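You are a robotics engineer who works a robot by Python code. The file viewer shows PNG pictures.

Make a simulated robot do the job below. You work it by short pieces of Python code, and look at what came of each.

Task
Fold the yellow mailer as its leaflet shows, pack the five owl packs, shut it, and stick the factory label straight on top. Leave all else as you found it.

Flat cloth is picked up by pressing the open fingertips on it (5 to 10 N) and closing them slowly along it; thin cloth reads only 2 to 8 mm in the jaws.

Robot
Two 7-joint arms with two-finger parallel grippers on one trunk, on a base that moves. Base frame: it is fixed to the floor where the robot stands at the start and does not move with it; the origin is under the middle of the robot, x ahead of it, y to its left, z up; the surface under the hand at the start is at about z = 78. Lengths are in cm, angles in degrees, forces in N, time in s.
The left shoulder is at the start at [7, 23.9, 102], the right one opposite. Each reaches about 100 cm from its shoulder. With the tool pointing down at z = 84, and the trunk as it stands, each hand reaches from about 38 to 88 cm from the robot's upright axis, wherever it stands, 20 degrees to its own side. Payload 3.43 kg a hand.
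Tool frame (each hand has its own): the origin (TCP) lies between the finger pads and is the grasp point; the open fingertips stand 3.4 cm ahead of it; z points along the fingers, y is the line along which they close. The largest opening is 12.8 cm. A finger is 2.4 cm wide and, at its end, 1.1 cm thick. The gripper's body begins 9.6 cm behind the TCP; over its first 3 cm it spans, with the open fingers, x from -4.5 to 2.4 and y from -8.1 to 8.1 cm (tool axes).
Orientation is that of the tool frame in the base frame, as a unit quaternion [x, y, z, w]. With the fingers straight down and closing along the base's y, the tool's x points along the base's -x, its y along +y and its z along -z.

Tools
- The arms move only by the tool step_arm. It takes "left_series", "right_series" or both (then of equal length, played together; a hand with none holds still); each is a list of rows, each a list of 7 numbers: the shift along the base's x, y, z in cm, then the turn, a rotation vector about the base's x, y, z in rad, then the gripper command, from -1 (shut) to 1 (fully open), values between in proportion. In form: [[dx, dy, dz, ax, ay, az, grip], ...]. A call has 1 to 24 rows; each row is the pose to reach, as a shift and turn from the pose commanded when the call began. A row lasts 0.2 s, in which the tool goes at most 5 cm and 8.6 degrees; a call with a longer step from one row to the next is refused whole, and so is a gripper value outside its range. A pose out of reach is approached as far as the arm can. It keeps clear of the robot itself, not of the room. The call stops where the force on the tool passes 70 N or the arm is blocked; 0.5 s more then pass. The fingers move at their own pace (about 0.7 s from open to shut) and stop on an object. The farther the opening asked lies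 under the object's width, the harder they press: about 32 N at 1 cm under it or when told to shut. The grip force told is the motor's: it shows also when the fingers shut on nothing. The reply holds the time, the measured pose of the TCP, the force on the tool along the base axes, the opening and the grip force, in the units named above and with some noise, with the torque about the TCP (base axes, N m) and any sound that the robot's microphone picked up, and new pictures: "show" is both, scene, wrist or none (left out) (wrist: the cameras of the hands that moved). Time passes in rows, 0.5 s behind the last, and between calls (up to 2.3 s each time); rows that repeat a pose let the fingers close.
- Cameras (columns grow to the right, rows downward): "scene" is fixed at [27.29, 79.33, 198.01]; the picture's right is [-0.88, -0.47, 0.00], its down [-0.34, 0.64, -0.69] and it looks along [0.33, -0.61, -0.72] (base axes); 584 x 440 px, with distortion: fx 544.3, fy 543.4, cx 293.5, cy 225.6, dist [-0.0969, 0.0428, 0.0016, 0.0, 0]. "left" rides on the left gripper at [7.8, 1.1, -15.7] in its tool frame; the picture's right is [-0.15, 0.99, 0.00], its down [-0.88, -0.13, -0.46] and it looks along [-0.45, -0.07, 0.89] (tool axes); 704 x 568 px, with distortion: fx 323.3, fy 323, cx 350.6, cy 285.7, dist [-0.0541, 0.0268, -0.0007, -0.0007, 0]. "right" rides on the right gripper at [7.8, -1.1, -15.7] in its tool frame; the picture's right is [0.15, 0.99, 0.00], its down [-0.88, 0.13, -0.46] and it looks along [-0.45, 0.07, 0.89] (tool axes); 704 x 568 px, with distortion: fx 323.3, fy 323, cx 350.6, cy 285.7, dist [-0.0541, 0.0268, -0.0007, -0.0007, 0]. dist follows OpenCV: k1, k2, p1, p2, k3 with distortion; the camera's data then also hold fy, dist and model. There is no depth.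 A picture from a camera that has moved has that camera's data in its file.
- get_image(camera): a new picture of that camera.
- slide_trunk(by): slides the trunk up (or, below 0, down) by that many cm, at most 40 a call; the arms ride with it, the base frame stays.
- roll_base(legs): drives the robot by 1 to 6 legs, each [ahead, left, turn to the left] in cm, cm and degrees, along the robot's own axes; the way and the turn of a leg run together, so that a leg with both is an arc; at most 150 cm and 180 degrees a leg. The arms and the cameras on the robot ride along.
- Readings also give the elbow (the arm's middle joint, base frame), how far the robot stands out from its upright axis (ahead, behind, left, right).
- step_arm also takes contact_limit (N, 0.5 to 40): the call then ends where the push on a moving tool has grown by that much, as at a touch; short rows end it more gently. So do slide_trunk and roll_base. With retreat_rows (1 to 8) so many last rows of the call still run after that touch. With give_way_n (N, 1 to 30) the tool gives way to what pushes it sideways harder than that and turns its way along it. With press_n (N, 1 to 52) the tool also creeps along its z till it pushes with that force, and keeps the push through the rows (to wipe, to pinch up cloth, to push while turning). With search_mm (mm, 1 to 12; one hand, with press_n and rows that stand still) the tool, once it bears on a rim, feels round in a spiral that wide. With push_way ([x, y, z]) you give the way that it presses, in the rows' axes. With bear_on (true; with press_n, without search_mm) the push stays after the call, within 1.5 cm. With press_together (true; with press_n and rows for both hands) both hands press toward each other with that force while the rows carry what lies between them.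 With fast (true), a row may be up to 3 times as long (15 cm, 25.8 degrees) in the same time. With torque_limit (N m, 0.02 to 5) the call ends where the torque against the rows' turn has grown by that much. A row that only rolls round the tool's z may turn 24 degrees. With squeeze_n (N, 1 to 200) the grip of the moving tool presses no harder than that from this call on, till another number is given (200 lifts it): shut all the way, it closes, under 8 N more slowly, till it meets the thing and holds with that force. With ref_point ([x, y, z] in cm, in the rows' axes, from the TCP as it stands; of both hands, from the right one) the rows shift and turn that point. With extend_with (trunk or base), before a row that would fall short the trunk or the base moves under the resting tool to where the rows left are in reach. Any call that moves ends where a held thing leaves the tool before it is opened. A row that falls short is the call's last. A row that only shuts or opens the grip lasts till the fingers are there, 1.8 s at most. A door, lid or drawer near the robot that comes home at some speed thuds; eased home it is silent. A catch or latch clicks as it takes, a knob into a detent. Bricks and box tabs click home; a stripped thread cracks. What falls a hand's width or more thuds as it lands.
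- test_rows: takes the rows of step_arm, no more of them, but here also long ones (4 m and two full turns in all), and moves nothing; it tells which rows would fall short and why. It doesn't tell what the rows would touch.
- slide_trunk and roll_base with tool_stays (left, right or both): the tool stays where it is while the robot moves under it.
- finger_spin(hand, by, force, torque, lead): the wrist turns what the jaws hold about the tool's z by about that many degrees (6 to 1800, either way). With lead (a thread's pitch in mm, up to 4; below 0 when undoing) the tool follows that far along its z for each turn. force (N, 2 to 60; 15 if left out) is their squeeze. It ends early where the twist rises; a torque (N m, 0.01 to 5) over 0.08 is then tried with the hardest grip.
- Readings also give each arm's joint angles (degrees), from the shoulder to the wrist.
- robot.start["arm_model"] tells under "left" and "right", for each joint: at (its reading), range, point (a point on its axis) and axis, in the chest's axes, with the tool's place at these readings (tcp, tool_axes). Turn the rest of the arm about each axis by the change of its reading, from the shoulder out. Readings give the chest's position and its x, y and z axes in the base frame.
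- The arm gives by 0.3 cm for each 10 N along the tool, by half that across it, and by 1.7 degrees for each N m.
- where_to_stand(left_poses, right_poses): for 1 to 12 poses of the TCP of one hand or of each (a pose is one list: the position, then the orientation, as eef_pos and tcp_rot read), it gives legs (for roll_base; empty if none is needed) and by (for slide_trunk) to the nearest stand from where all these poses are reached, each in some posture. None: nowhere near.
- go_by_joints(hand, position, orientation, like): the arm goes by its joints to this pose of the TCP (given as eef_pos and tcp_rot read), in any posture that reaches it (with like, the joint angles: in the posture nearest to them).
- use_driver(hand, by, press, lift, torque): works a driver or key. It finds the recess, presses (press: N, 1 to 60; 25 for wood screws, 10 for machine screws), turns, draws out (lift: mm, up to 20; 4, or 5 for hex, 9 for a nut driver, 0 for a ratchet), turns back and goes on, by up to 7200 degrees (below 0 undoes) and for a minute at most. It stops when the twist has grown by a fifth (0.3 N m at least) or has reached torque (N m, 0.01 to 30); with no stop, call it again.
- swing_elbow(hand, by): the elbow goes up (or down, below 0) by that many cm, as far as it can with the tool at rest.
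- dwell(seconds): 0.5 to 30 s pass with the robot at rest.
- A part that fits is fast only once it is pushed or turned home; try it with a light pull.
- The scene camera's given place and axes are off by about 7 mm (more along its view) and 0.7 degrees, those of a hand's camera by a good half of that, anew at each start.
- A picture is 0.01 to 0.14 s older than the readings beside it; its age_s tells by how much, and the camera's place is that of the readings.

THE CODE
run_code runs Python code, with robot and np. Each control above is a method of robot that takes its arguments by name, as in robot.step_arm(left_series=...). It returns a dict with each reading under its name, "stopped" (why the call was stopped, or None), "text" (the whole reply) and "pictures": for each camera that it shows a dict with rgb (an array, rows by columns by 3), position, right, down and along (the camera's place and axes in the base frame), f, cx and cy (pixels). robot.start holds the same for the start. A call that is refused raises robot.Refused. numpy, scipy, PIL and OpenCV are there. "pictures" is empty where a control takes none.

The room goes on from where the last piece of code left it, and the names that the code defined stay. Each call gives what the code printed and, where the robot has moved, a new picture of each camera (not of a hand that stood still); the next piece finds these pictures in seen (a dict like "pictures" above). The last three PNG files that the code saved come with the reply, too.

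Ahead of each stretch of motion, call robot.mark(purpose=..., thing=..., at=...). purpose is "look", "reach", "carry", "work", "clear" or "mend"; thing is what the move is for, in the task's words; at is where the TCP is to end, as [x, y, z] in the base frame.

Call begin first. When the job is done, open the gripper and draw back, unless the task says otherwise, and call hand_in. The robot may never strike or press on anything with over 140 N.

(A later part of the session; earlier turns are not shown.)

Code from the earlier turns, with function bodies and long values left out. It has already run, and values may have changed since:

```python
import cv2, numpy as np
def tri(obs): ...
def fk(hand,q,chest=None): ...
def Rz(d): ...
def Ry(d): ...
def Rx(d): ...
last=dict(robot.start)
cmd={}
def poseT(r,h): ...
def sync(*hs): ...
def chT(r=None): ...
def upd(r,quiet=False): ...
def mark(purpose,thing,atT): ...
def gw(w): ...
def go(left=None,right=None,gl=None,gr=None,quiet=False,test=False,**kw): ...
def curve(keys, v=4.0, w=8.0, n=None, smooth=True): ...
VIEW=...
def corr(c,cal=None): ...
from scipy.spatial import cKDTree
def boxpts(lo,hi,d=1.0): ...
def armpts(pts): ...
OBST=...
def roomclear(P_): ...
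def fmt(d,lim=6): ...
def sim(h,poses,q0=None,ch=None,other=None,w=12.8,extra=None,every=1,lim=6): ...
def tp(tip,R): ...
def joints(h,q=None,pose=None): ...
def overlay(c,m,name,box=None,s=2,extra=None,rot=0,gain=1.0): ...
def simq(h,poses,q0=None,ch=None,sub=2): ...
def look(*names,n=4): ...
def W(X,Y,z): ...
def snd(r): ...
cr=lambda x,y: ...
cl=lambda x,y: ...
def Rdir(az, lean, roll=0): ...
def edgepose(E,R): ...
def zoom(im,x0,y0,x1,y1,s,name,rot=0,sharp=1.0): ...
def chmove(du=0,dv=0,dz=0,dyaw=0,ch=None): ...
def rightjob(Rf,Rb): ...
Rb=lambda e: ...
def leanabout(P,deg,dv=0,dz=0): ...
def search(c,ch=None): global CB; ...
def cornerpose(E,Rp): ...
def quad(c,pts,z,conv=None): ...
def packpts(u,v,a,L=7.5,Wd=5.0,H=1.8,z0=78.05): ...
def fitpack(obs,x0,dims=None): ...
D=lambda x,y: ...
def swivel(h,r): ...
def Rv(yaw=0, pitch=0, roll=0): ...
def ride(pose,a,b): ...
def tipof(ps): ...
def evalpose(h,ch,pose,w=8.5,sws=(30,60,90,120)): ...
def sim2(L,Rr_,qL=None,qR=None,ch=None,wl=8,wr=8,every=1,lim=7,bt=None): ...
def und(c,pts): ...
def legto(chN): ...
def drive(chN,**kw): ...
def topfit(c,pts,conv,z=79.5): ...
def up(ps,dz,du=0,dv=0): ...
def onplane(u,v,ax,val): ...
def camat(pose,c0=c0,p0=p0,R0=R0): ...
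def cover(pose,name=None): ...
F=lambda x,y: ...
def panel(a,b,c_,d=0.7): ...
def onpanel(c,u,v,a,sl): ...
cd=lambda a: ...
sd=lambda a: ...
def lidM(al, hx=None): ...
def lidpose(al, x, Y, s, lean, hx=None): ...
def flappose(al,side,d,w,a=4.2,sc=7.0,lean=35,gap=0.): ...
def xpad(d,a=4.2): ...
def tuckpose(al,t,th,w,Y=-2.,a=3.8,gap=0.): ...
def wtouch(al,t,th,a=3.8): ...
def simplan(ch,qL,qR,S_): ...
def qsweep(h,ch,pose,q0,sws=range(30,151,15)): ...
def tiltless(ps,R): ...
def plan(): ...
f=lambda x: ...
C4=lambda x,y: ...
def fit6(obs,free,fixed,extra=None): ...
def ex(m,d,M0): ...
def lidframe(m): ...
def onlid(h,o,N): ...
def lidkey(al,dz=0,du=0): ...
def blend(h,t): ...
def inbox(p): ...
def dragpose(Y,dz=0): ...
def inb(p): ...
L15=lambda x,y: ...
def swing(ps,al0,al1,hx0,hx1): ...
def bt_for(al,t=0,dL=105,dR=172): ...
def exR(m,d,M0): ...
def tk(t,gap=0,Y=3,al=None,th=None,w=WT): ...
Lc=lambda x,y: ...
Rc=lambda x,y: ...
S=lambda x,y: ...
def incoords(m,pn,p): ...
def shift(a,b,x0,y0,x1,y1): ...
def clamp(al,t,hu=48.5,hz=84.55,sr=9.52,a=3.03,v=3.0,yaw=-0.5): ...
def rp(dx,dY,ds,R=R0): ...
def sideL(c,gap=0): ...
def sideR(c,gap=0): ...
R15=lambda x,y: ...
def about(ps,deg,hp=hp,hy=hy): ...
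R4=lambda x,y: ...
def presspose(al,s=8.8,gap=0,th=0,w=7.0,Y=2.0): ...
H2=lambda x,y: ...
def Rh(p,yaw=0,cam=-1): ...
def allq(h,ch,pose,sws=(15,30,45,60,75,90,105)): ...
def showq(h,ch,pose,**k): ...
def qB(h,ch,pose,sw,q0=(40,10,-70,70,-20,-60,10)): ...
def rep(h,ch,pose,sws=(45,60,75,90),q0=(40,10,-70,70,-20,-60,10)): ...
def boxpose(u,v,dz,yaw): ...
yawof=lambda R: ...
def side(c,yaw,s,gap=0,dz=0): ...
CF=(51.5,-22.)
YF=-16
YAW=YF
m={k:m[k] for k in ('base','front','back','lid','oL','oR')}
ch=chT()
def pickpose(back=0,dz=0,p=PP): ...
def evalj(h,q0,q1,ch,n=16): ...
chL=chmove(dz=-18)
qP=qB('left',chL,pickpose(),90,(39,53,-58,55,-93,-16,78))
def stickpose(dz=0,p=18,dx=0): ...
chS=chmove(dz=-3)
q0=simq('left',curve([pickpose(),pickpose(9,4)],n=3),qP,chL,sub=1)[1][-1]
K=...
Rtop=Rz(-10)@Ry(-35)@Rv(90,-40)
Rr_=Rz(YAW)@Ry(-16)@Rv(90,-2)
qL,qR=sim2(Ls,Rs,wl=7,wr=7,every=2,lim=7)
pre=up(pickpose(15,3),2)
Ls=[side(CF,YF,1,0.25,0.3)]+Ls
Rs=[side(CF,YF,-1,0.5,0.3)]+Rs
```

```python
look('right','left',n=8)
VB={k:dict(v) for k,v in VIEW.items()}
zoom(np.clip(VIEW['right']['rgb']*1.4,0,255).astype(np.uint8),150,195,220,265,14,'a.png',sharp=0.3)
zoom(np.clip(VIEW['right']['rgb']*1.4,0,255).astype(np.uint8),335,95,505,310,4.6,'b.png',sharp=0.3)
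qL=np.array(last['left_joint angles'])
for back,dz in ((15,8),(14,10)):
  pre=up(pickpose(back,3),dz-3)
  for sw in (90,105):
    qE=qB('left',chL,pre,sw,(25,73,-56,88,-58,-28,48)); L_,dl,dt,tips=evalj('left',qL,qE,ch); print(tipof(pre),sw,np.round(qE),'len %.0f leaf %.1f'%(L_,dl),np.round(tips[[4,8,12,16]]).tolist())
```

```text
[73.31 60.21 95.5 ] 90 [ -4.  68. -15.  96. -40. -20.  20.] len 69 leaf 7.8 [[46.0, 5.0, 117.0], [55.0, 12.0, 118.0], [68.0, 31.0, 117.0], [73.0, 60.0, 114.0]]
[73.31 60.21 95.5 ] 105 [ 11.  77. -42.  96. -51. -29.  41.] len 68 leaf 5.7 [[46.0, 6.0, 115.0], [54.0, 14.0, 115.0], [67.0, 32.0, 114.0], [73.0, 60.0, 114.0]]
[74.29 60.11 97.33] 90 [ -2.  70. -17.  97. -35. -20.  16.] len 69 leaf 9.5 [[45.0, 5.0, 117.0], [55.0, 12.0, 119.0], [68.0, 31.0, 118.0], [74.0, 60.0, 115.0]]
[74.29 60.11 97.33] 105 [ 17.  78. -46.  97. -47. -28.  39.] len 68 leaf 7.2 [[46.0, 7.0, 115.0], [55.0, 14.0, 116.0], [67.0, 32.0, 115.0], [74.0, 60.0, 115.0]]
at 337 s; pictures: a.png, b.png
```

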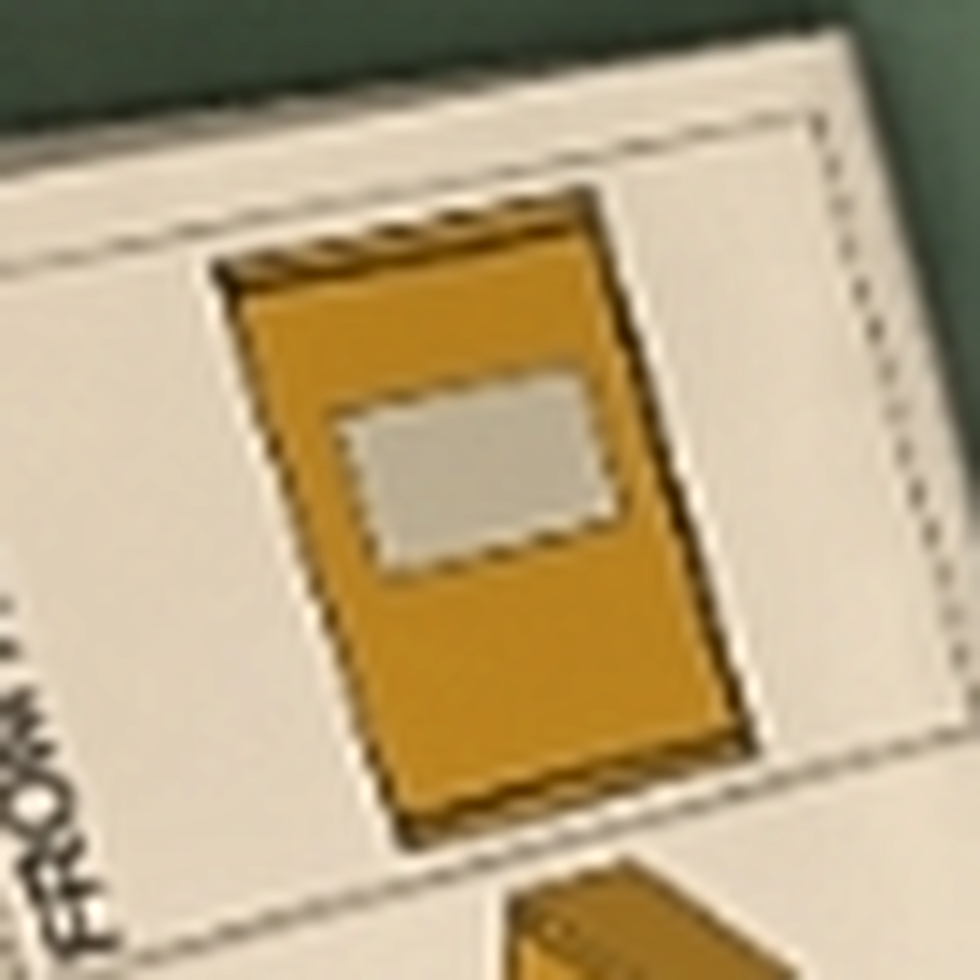

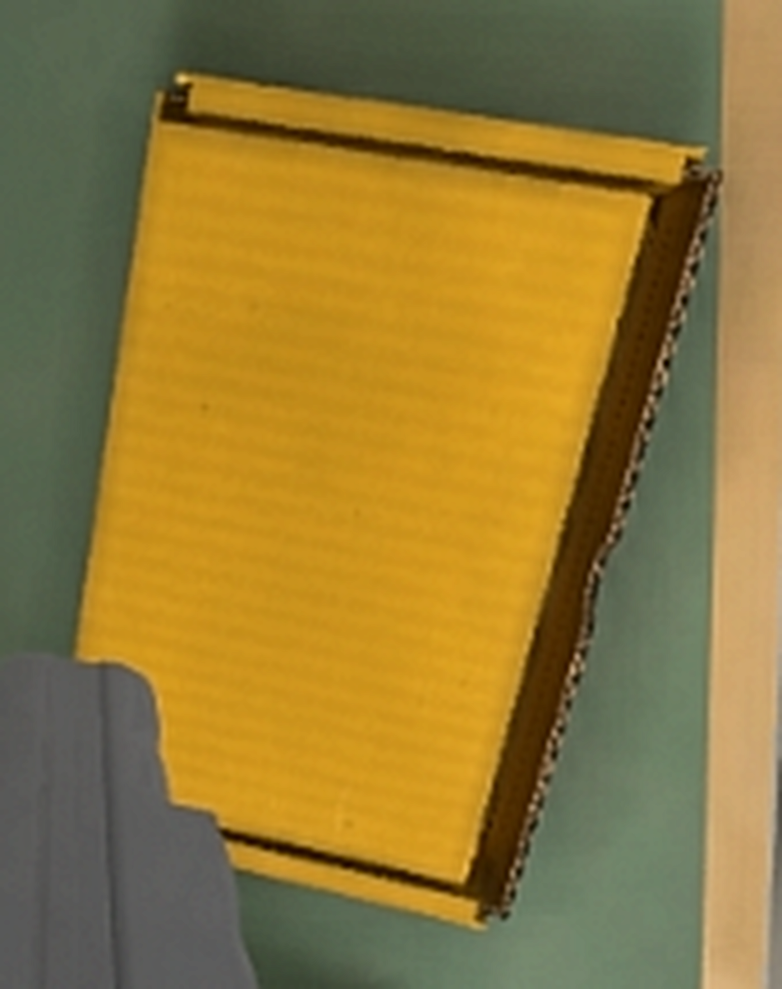

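```python
Hh=cv2.getPerspectiveTransform(np.float32([(213,262),(593,188),(757,750),(402,848)]),np.float32([(6.8,-11.15),(-6.8,-11.15),(-6.8,11.15),(6.8,11.15)]))
lab=cv2.perspectiveTransform(np.float32([[(330,412),(590,365),(630,520),(383,580)]]),Hh)[0]; print(lab,lab.mean(0))
pre=up(pickpose(14,3),7); qE=qB('left',chL,pre,90,(25,73,-56,88,-58,-28,48))
preH=up(pre,18)
mark('reach','factory label',preH[0])
r=joints('left',qE,preH)
```

```text
[[ 4.55 -5.12]
 [-4.84 -4.77]
 [-4.63  1.25]
 [ 4.56  1.27]] [-0.09 -1.84]
t 341.6 stopped: None {'stops so far': 1}
  left tip [ 74.16  60.12 115.4 ] z [ 0.98 -0.1  -0.17] F [ 0.12 -0.7  -0.1 ] M [ 0.01 -0.02  0.01] w 3.01 0.0 el [ 17.46  74.34 129.71] q [ -3  70 -16  98 -35 -20  16]
  right tip [ 52.54 -23.39 108.81] z [ 0.26 -0.11 -0.96] F [-0.29 -0.41 -0.5 ] M [0. 0. 0.] w 0.02 23.5 el [ 18.88 -38.57 123.44] q [  50   34  -48  105   45 -104  -39]
at 342 s; pictures: scene, left
```

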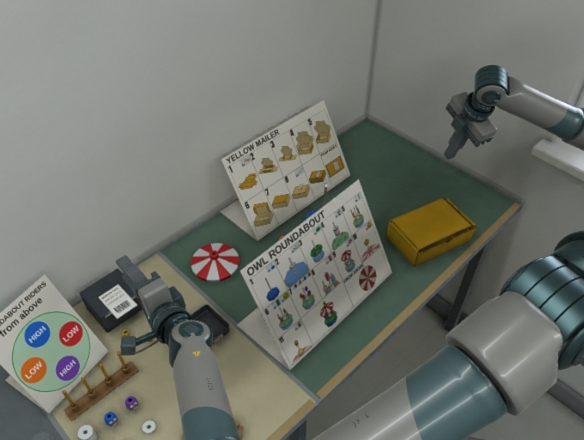

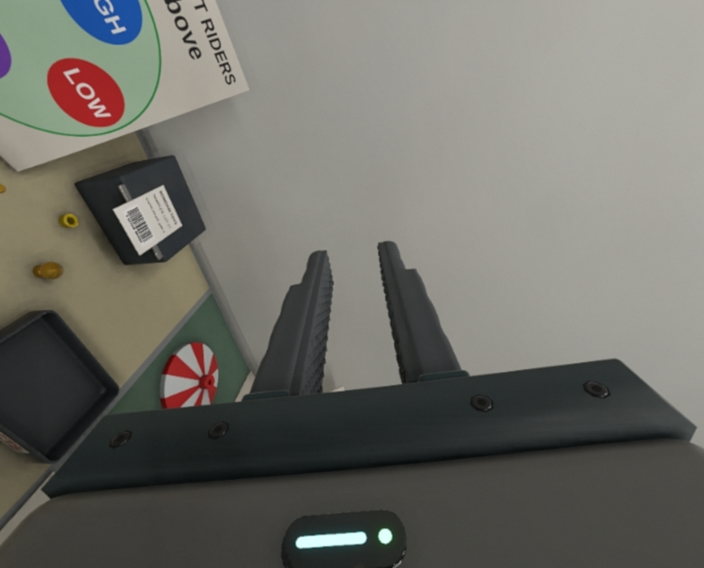

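```python
look('left','scene',n=6); VH=dict(VIEW['left']); VS=dict(VIEW['scene'])
print(fmt(roomclear(armpts(fk('right',np.array(last['right_joint angles']),chL)[2])),12))
mark('reach','factory label',pre[0])
r=upd(robot.slide_trunk(by=-18)); sync()
print(chT()[0])
look('left','scene',n=6); VL=dict(VIEW['left'])
zoom(np.clip(VH['rgb']*1.3,0,255).astype(np.uint8),70,150,210,280,7,'a.png',sharp=0.4)
overlay(VL,None,'b.png',s=1.5,gain=1.2)
```

```text
{'wall': 10.8, 'sill': 4.4}
t 344.4 stopped: None {'stops so far': 1}
  left tip [74.16 60.14 97.48] z [ 0.98 -0.1  -0.17] F [-0.39 -0.75 -0.2 ] M [-0.02  0.03  0.01] w 3.01 0.1 el [ 17.32  74.62 112.12] q [ -3  70 -15  98 -34 -20  16]
  right tip [ 52.65 -23.39  90.83] z [ 0.26 -0.11 -0.96] F [0.29 0.09 0.2 ] M [-0.02 -0.02 -0.01] w 0.02 23.3 el [ 18.96 -38.3  105.61] q [  50   34  -48  105   46 -104  -39]
[ -6.01  14.48 127.47]
at 344 s; pictures: scene, right, left, a.png, b.png
```

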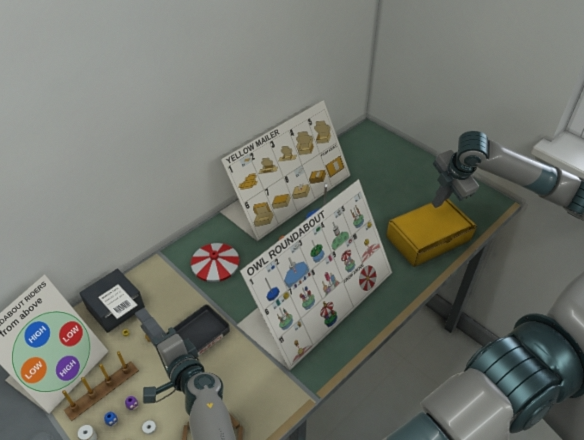

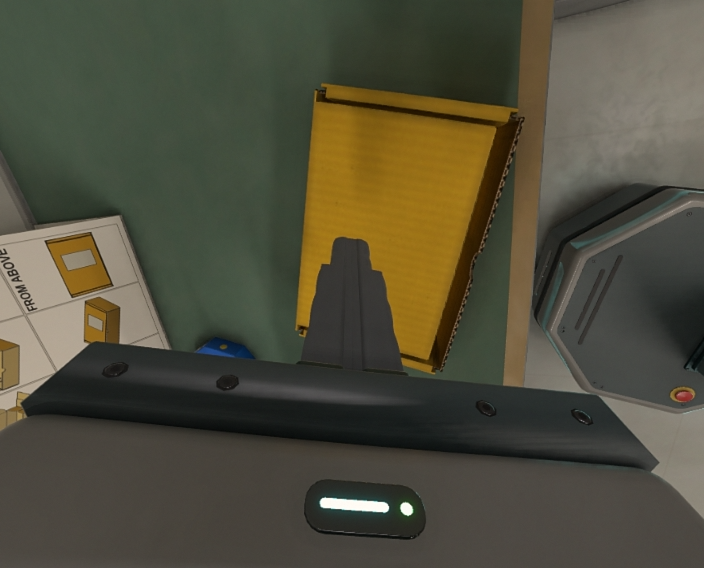

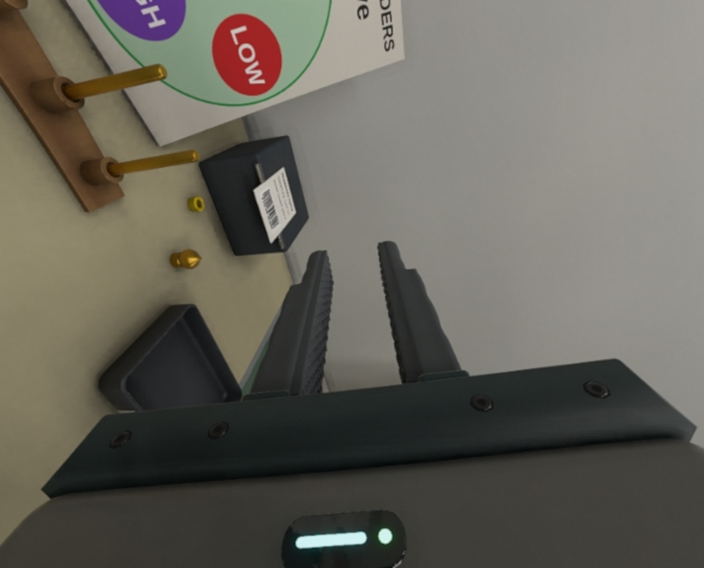

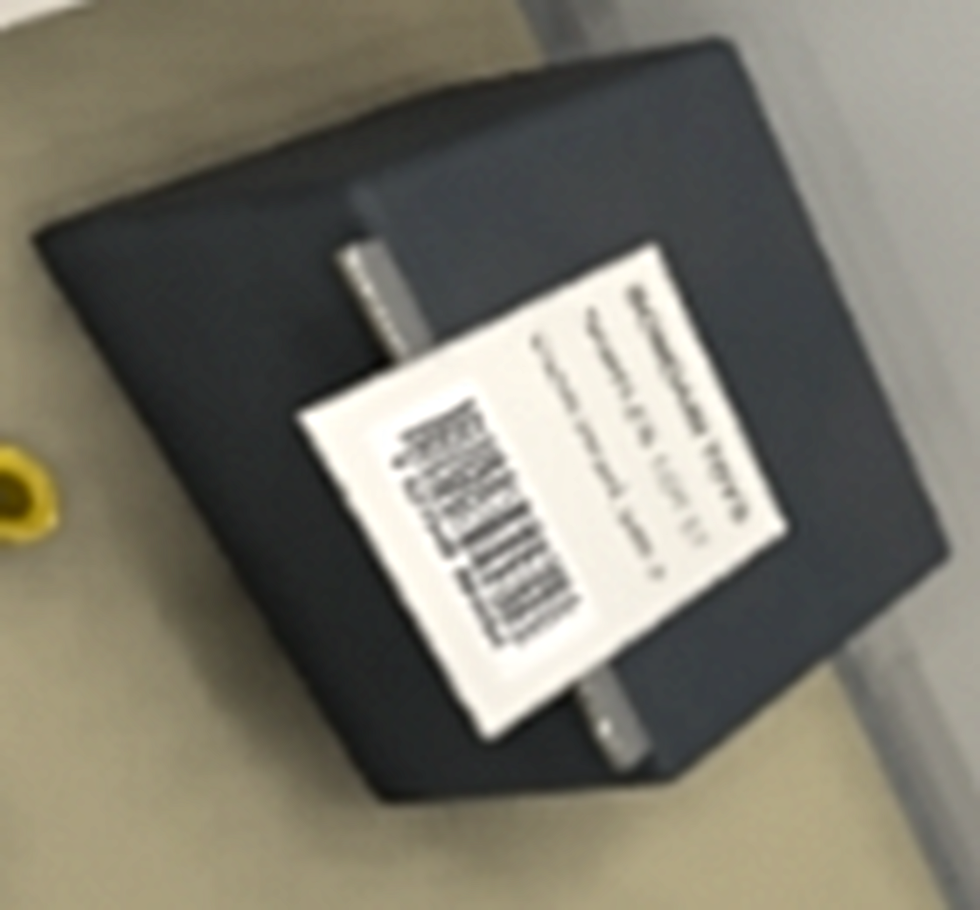

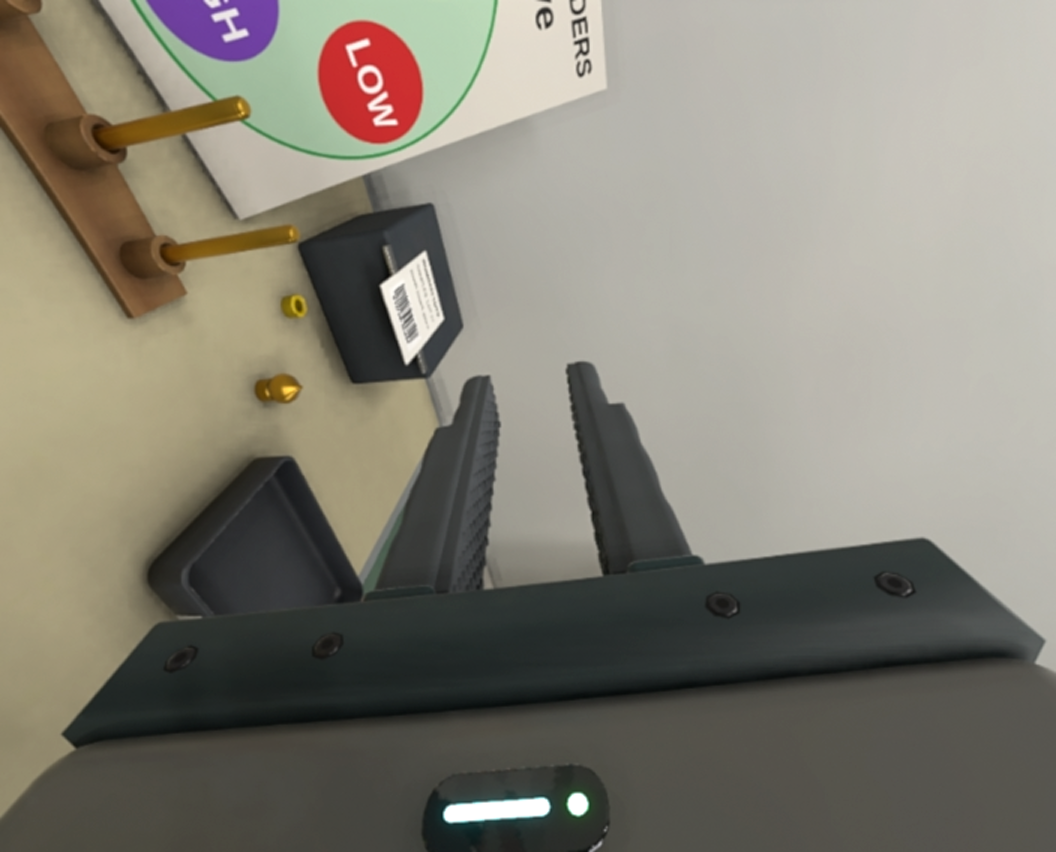

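```python
look('right',n=6); VB2=dict(VIEW['right'])
zoom(np.clip(VL['rgb']*1.2,0,255).astype(np.uint8),225,150,325,260,9,'a.png',sharp=0.3)
zoom(np.clip(VIEW['scene']['rgb']*1.2,0,255).astype(np.uint8),70,260,160,345,11,'b.png',sharp=0.3)
overlay(VH,None,'c.png',box=(0,120,260,480),s=3,gain=1.3)
```

```text
at 344 s; pictures: a.png, b.png, c.png
```

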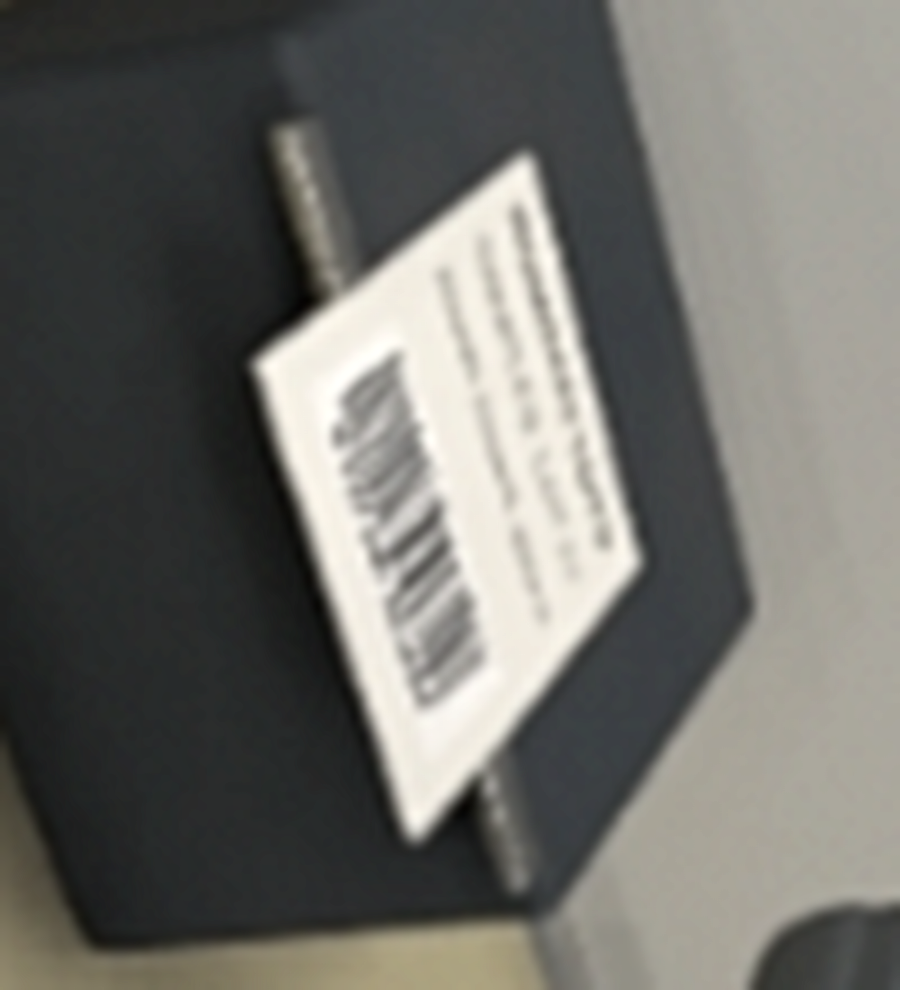

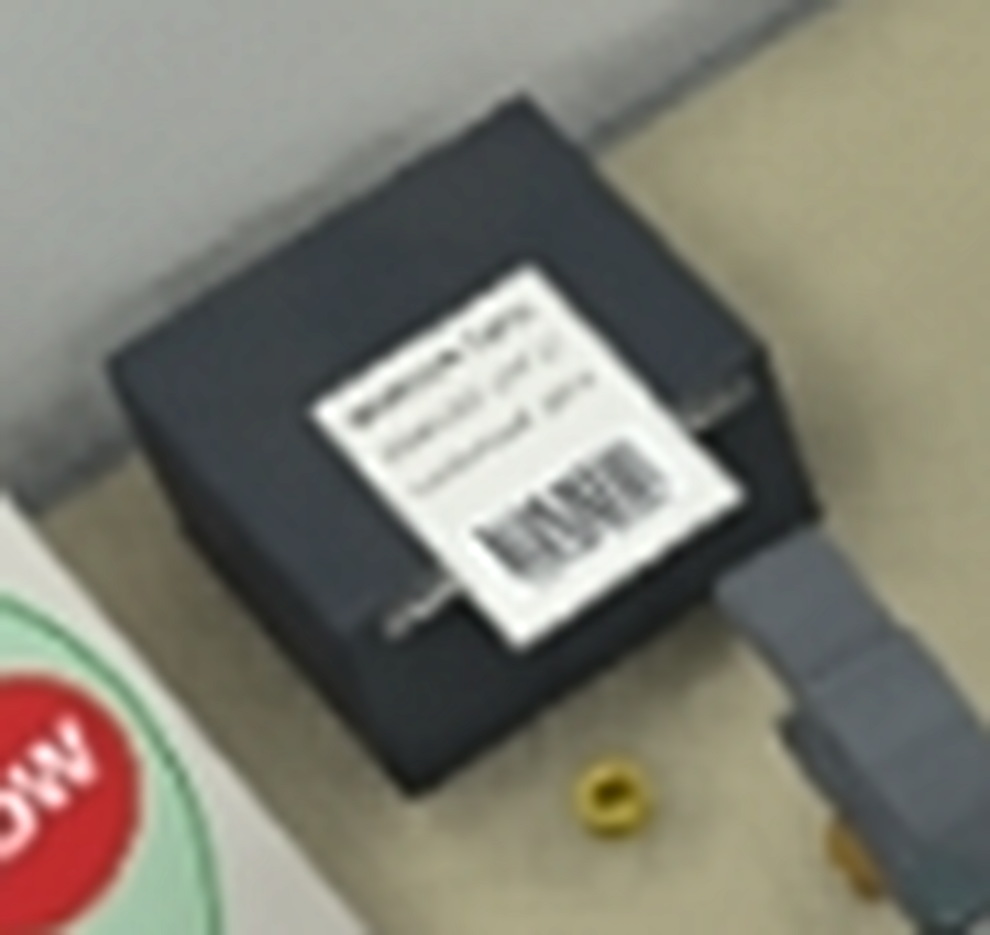

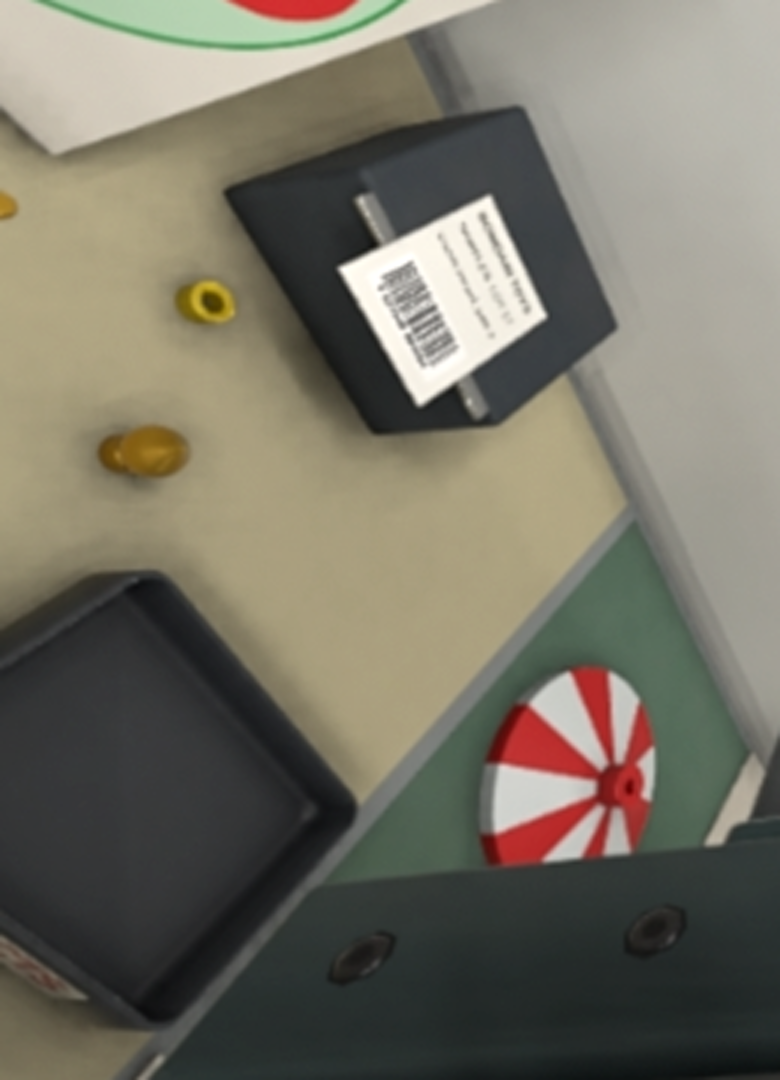

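```python
cH,cLo,cS=corr(VH),corr(VL),corr(VIEW['scene'])
Z=lambda x0,y0,s:(lambda x,y:(x0+(x+.5)/s-.5,y0+(y+.5)/s-.5))
zh,zl,zs=Z(70,150,7),Z(225,150,9),Z(70,260,11)
PH=[(296,413),(656,241),(791,529),(487,744)]; PLo=[(250,366),(529,149),(644,563),(413,847)]; PS=[(521,652),(309,407),(531,263),(746,494)]
LC=[]
for a,b,c in zip(PH,PLo,PS):
    p2,r2=tri([(cH,*zh(*a)),(cLo,*zl(*b))]); p3,r3=tri([(cH,*zh(*a)),(cLo,*zl(*b)),(cS,*zs(*c))]); print(p2,np.round(r2,2),p3,np.round(r3,2)); LC.append(p3)
LC=np.array(LC); print([np.linalg.norm(LC[i]-LC[(i+1)%4]).round(2) for i in range(4)],'yaw',np.degrees(np.arctan2(*((LC[1]-LC[0])+(LC[2]-LC[3]))[[1,0]])),np.degrees(np.arctan2(*(((LC[3]-LC[0])+(LC[2]-LC[1]))[:2]*[1,-1]))))
z3=Z(0,120,3)
for nm,a,b in (('barL',zh(338,256),zl(270,125)),('barR',zh(625,770),zl(517,892)),('peg',z3(15,205),L15(295,233)),('gold',z3(185,452),L15(300,388)),('tray',z3(160,576),L15(288,460))):
    print(nm,*tri([(cH,*a),(cLo,*b)]))
```

```text
[86.74 61.95 85.34] [0.06 0.06] [86.25 61.99 85.63] [0.23 0.04 0.23]
[95.92 61.94 85.49] [0.04 0.04] [95.42 61.96 85.74] [0.18 0.07 0.19]
[95.78 55.92 85.62] [0. 0.] [95.44 55.93 85.76] [0.14 0.11 0.23]
[86.65 55.9  85.45] [0.01 0.01] [86.45 55.87 85.51] [0.13 0.12 0.25]
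[np.float64(9.18), np.float64(6.03), np.float64(8.99), np.float64(6.12)] yaw 0.07434134477252705 1.0698459791249295
barL [89.17 63.9  85.22] [np.float64(0.038836507246452656), np.float64(0.03883650724646211)]
barR [89.17 53.95 85.35] [np.float64(0.014967243601314021), np.float64(0.014967243601329125)]
peg [77.41 67.13 87.18] [np.float64(0.02111187530336016), np.float64(0.02111187530337863)]
gold [80.96 57.64 80.78] [np.float64(0.014427694975741534), np.float64(0.014427694975741963)]
tray [78.03 54.14 80.  ] [np.float64(0.019692250238425985), np.float64(0.01969225023842344)]
at 344 s; pictures: none, as the robot has not moved
```

```python
PP=4; PY=-6
def pickpose(back=0,dz=0,p=None):
    R=Rh(PP if p is None else p,PY,1); return tp(np.array([88.3,58.92,85.45+dz])-back*R[:,2],R)
OBST['tray']=cKDTree(boxpts([68.5,41.2,78],[78.3,54.5,80.2])); OBST['ring']=cKDTree(boxpts([42,56,78],[56,71,79.5])); OBST['owl2']=cKDTree(boxpts([66.8,69.4,78],[70,72.6,81.3]))
Ls=curve([cmd['left'],pickpose(7.5,3.2,7),pickpose(3.8,0)],v=2.8,w=5)
sim('left',Ls+[pickpose()],w=3,every=2,lim=5); go(left=Ls+[pickpose()],test=True)
mark('reach','factory label',pickpose()[0])
r=go(left=Ls)
look('left','scene',n=6); VL2=dict(VIEW['left'])
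overlay(VL2,{'lab':LC},'a.png',box=(250,120,460,350),s=4.5,gain=1.2)
```

```text
0 tip [75.06 60.1  96.38] el [ 18.  74. 110.] q [  0  67 -17  95 -36 -19  15]  {}
2 tip [78.39 59.9  92.43] el [ 20.  70. 104.] q [  6  57 -16  84 -43 -11  13]  {}
4 tip [81.81 59.62 88.58] el [22. 62. 97.] q [ 11  43  -5  71 -55   2   8]  {'rack': 5.0, 'tray': 4.1}
6 tip [84.53 59.32 85.72] el [25. 55. 94.] q [ 19  31  10  58 -60  17  -6]  {'table': 2.2, 'rack': 3.5, 'tray': 1.8, 'gold': 2.1, 'ring': 2.1, 'owl2': 4.5}
7 tip [88.3  58.92 85.45] el [30. 52. 96.] q [ 27  28  13  46 -60  22 -15]  {'table': 1.9, 'rack': 2.0, 'tray': 1.4, 'gold': 1.8, 'disp': 1.3, 'ring': 3.3, 'owl2': 4.3}
test: every row is in reach
t 347.1 stopped: None {"left joints allow a turn about the tool's z of": [170.0, -270.0], 'stops so far': 1}
  left tip [84.57 59.45 85.65] z [ 0.99 -0.1  -0.08] F [ 0.27  0.82 -0.4 ] M [-0.01  0.02  0.01] w 3.01 0.0 el [24.75 55.44 94.32] q [ 18  32   8  59 -57  15  -7]
  right tip [ 52.63 -23.5   90.82] z [ 0.26 -0.11 -0.96] F [-0.1  -0.35  0.  ] M [ 0.03 -0.   -0.03] w 0.02 23.7 el [ 18.96 -38.43 105.37] q [  50   34  -48  105   46 -104  -39]
at 347 s; pictures: scene, left, a.png
```

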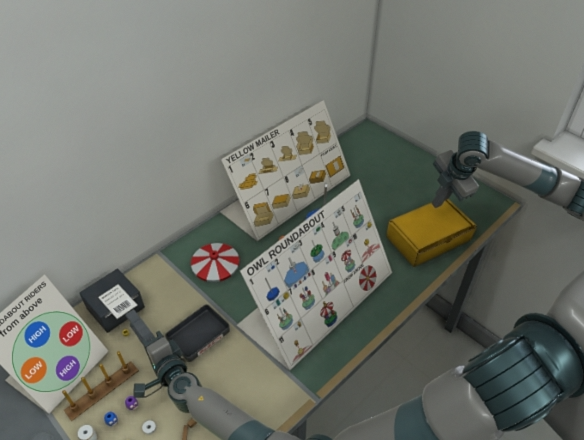

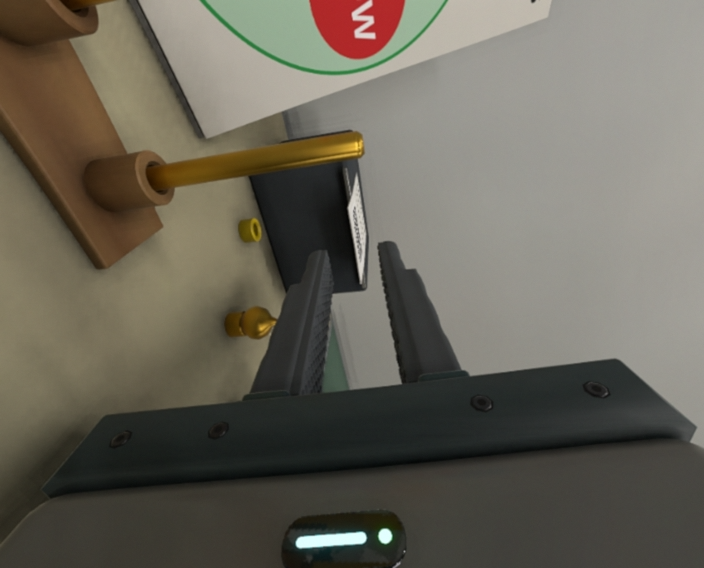

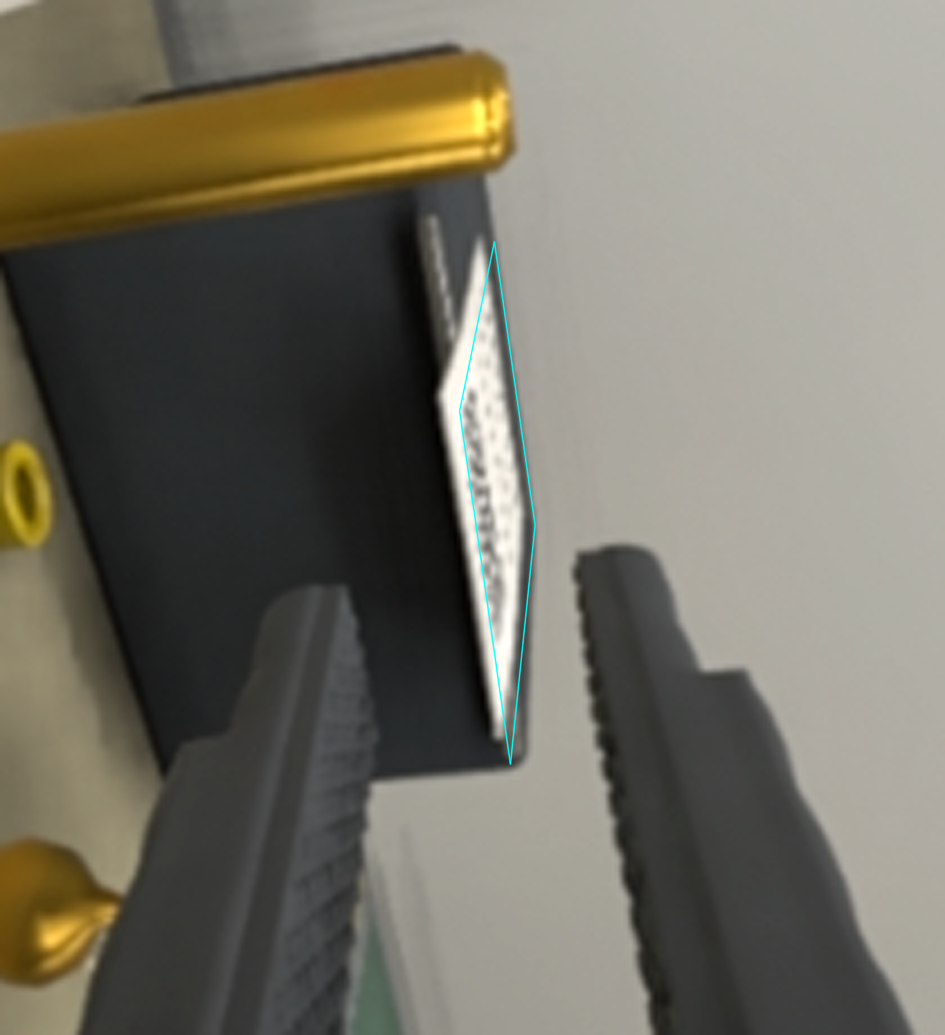

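```python
c2=corr(VL2); z2=Z(250,120,4.5); P2=[(438,398),(481,235),(526,515),(498,742)]
LC=[]
for a,b,c in zip(PH,PLo,P2):
    p3,r3=tri([(cH,*zh(*a)),(cLo,*zl(*b)),(c2,*z2(*c))]); print(p3,np.round(r3,2)); LC.append(p3)
LC=np.array(LC)
pL,RL=poseT(last,'left'); tl=tipof((pL,RL)); w_=last['left_gripper_width']
tips=np.array([tl+s*w_/2*RL[:,1]+x*RL[:,0] for s in (-1,1) for x in (-1.2,1.2)])
overlay(VL2,{'lab':LC},'a.png',box=(250,120,460,350),s=4.5,gain=1.2,extra=tips)
print(tl,tipof(cmd['left']),c2['position'])
```

```text
[86.81 61.96 85.29] [0.04 0.09 0.05]
[95.96 61.95 85.47] [0.02 0.05 0.03]
[95.87 55.92 85.57] [0.03 0.04 0.06]
[86.87 55.88 85.31] [0.09 0.07 0.14]
[84.57 59.45 85.65] [84.53 59.32 85.72] [66.85 69.01 87.91]
at 347 s; pictures: a.png
```

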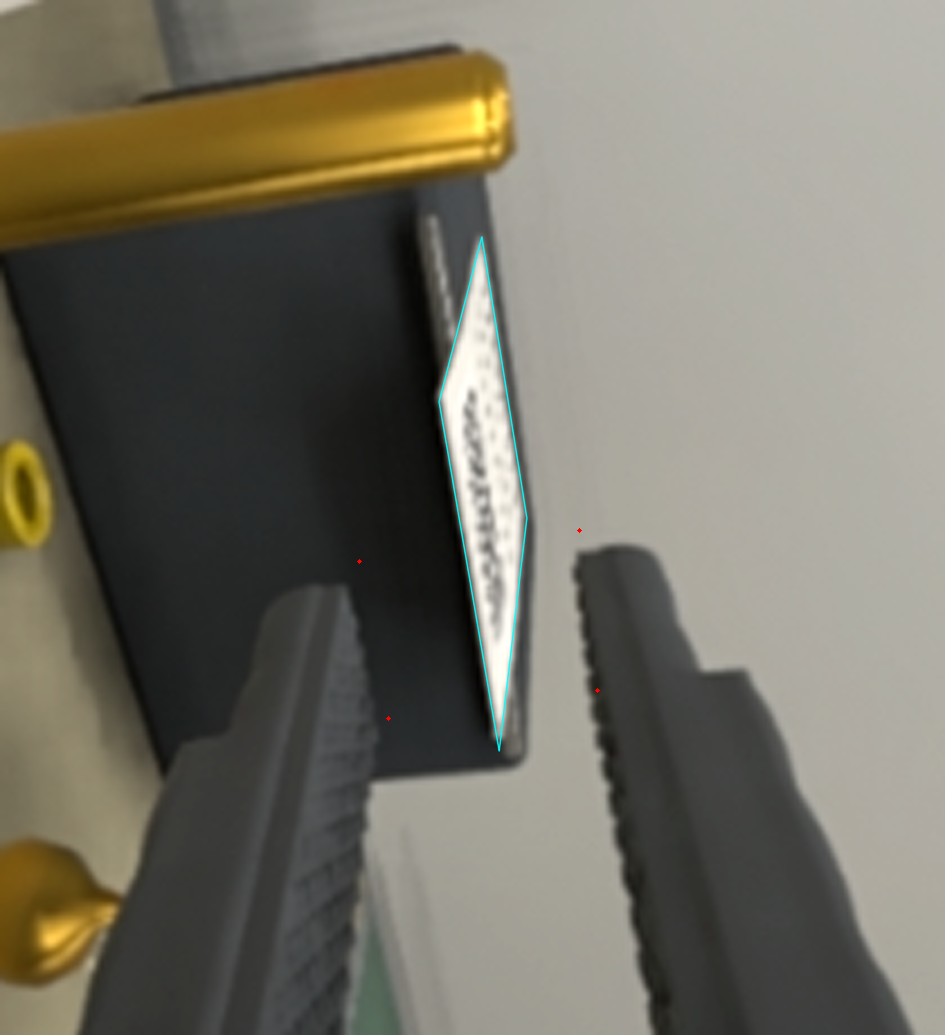

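```python
def pickpose(back=0,dz=0,p=None):
    R=Rh(PP if p is None else p,PY,1); return tp(np.array([88.45,58.85,85.42+dz])-back*R[:,2],R)
Ls=curve([cmd['left'],pickpose()],n=4)
mark('reach','factory label',Ls[-1][0])
r=go(left=Ls+[Ls[-1]]*2,gl=[gw(3)]*4+[gw(1.4),-1])
look('left','scene',n=6); VL3=dict(VIEW['left'])
overlay(VL3,{'lab':LC},'a.png',box=(250,120,460,350),s=4.5,gain=1.2)
overlay(VIEW['scene'],{'lab':LC},'b.png',box=(70,260,160,345),s=11,gain=1.2)
```

```text
t 348.9 stopped: None {"left joints allow a turn about the tool's z of": [160.0, -250.0], 'stops so far': 1}
  left tip [88.71 58.78 85.55] z [ 0.99 -0.1  -0.07] F [ 0.62 -0.96  4.9 ] M [-0.14 -0.2   0.25] w 0.05 31.3 el [30.09 52.26 96.28] q [ 28  29  11  45 -57  21 -16]
  right tip [ 52.42 -23.43  90.86] z [ 0.26 -0.11 -0.96] F [-0.41  0.29 -0.3 ] M [ 0.02 -0.03  0.02] w 0.02 23.5 el [ 18.96 -38.43 105.37] q [  50   34  -48  105   46 -104  -39]
at 349 s; pictures: scene, left, a.png, b.png
```

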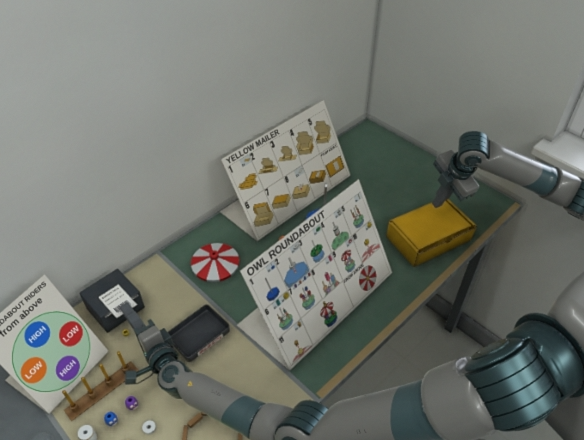

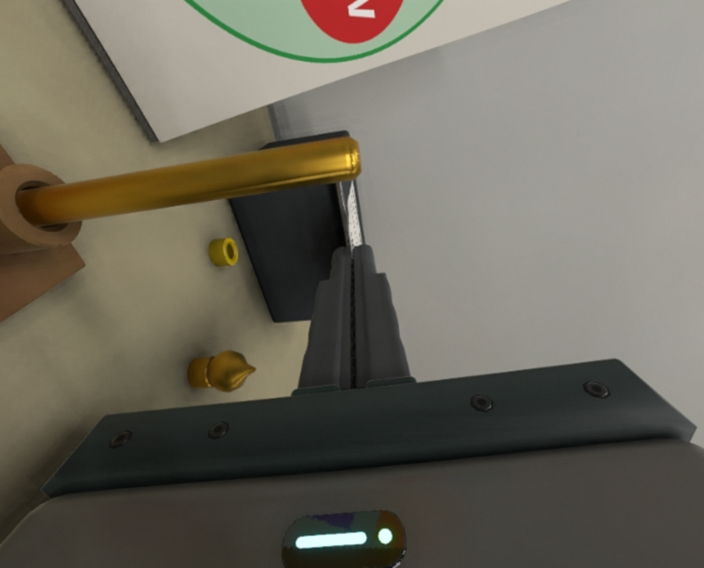

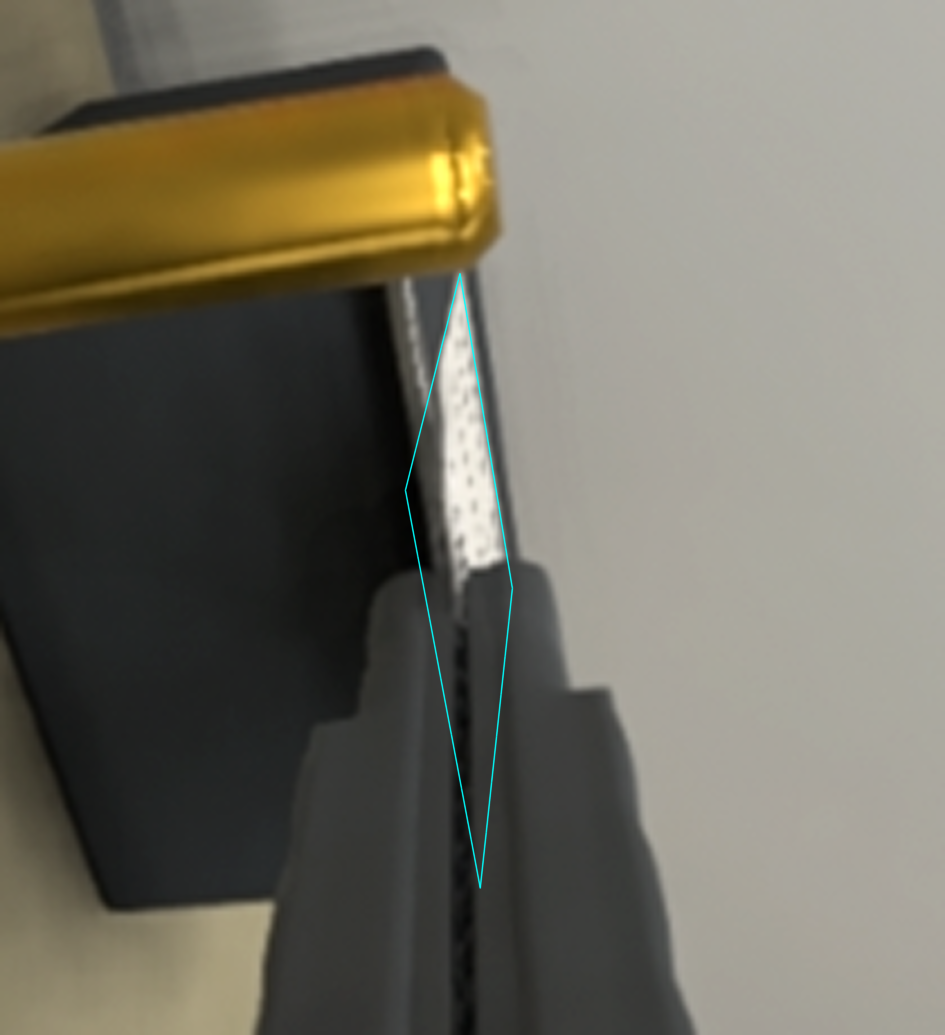

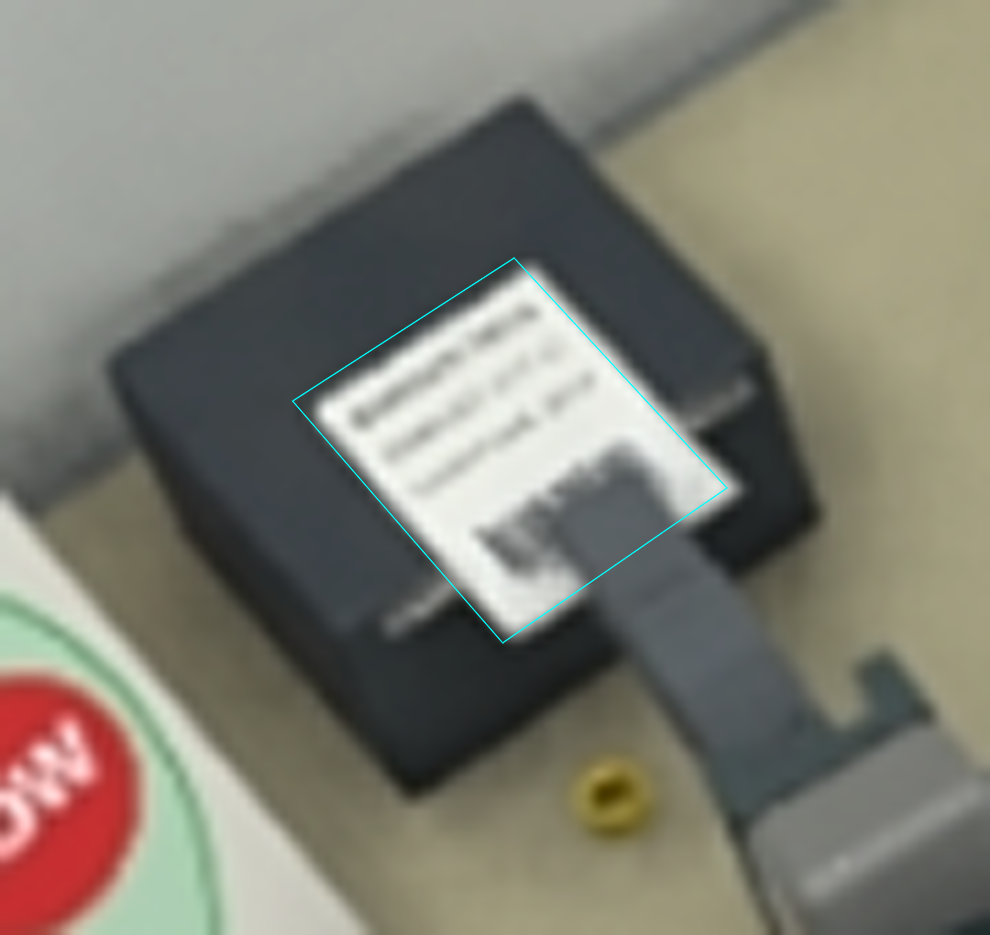

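```python
PICK=poseT(last,'left'); LREL=(LC-PICK[0])@PICK[1]; print(LREL)
Ls=curve([cmd['left'],up(cmd['left'],0.8,-0.8),up(cmd['left'],2.6,-3.5,0.3)],n=7)
mark('carry','factory label',Ls[-1][0])
r=go(left=Ls,contact_limit=14)
print(r['text'][-300:])
look('left','scene',n=6)
overlay(VIEW['left'],None,'a.png',box=(220,100,460,350),s=4,gain=1.2)
overlay(VIEW['scene'],None,'b.png',box=(70,260,160,345),s=11,gain=1.2)
```

```text
[[ 2.97 -0.4   1.2 ]
 [ 3.9   0.4  10.27]
 [-2.11  0.53 10.79]
 [-3.07 -0.35  1.88]]
t 351.2 stopped: None {"left joints allow a turn about the tool's z of": [180.0, -270.0], 'stops so far': 1}
  left tip [85.   59.21 87.81] z [ 0.99 -0.1  -0.08] F [-0.44  0.07  0.6 ] M [-0.04 -0.02  0.  ] w 0.02 30.3 el [24.75 57.48 95.51] q [ 18  36   2  62 -57  10  -1]
  right tip [ 52.53 -23.37  90.84] z [ 0.26 -0.11 -0.96] F [0.42 0.66 0.1 ] M [-0.02  0.    0.03] w 0.02 23.6 el [ 18.96 -38.43 105.37] q [  50   34  -48  105   46 -104  -39]
he tool's z of: [180.0, -270.0]
trunk travel left (down, up): [-75.6, 18.4]
robot x, y, heading: [-2.23, 15.51, -30.8]
stands out: [79.0, 29.9, 71.9, 54.1]
chest position: [-1.48, 15.59, 127.55]
chest axes: [[0.859, -0.5119, -0.0036], [0.5119, 0.859, -0.0008], [0.0035, -0.0011, 1.0]]
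stops so far: 1
at 351 s; pictures: scene, left, a.png, b.png
```

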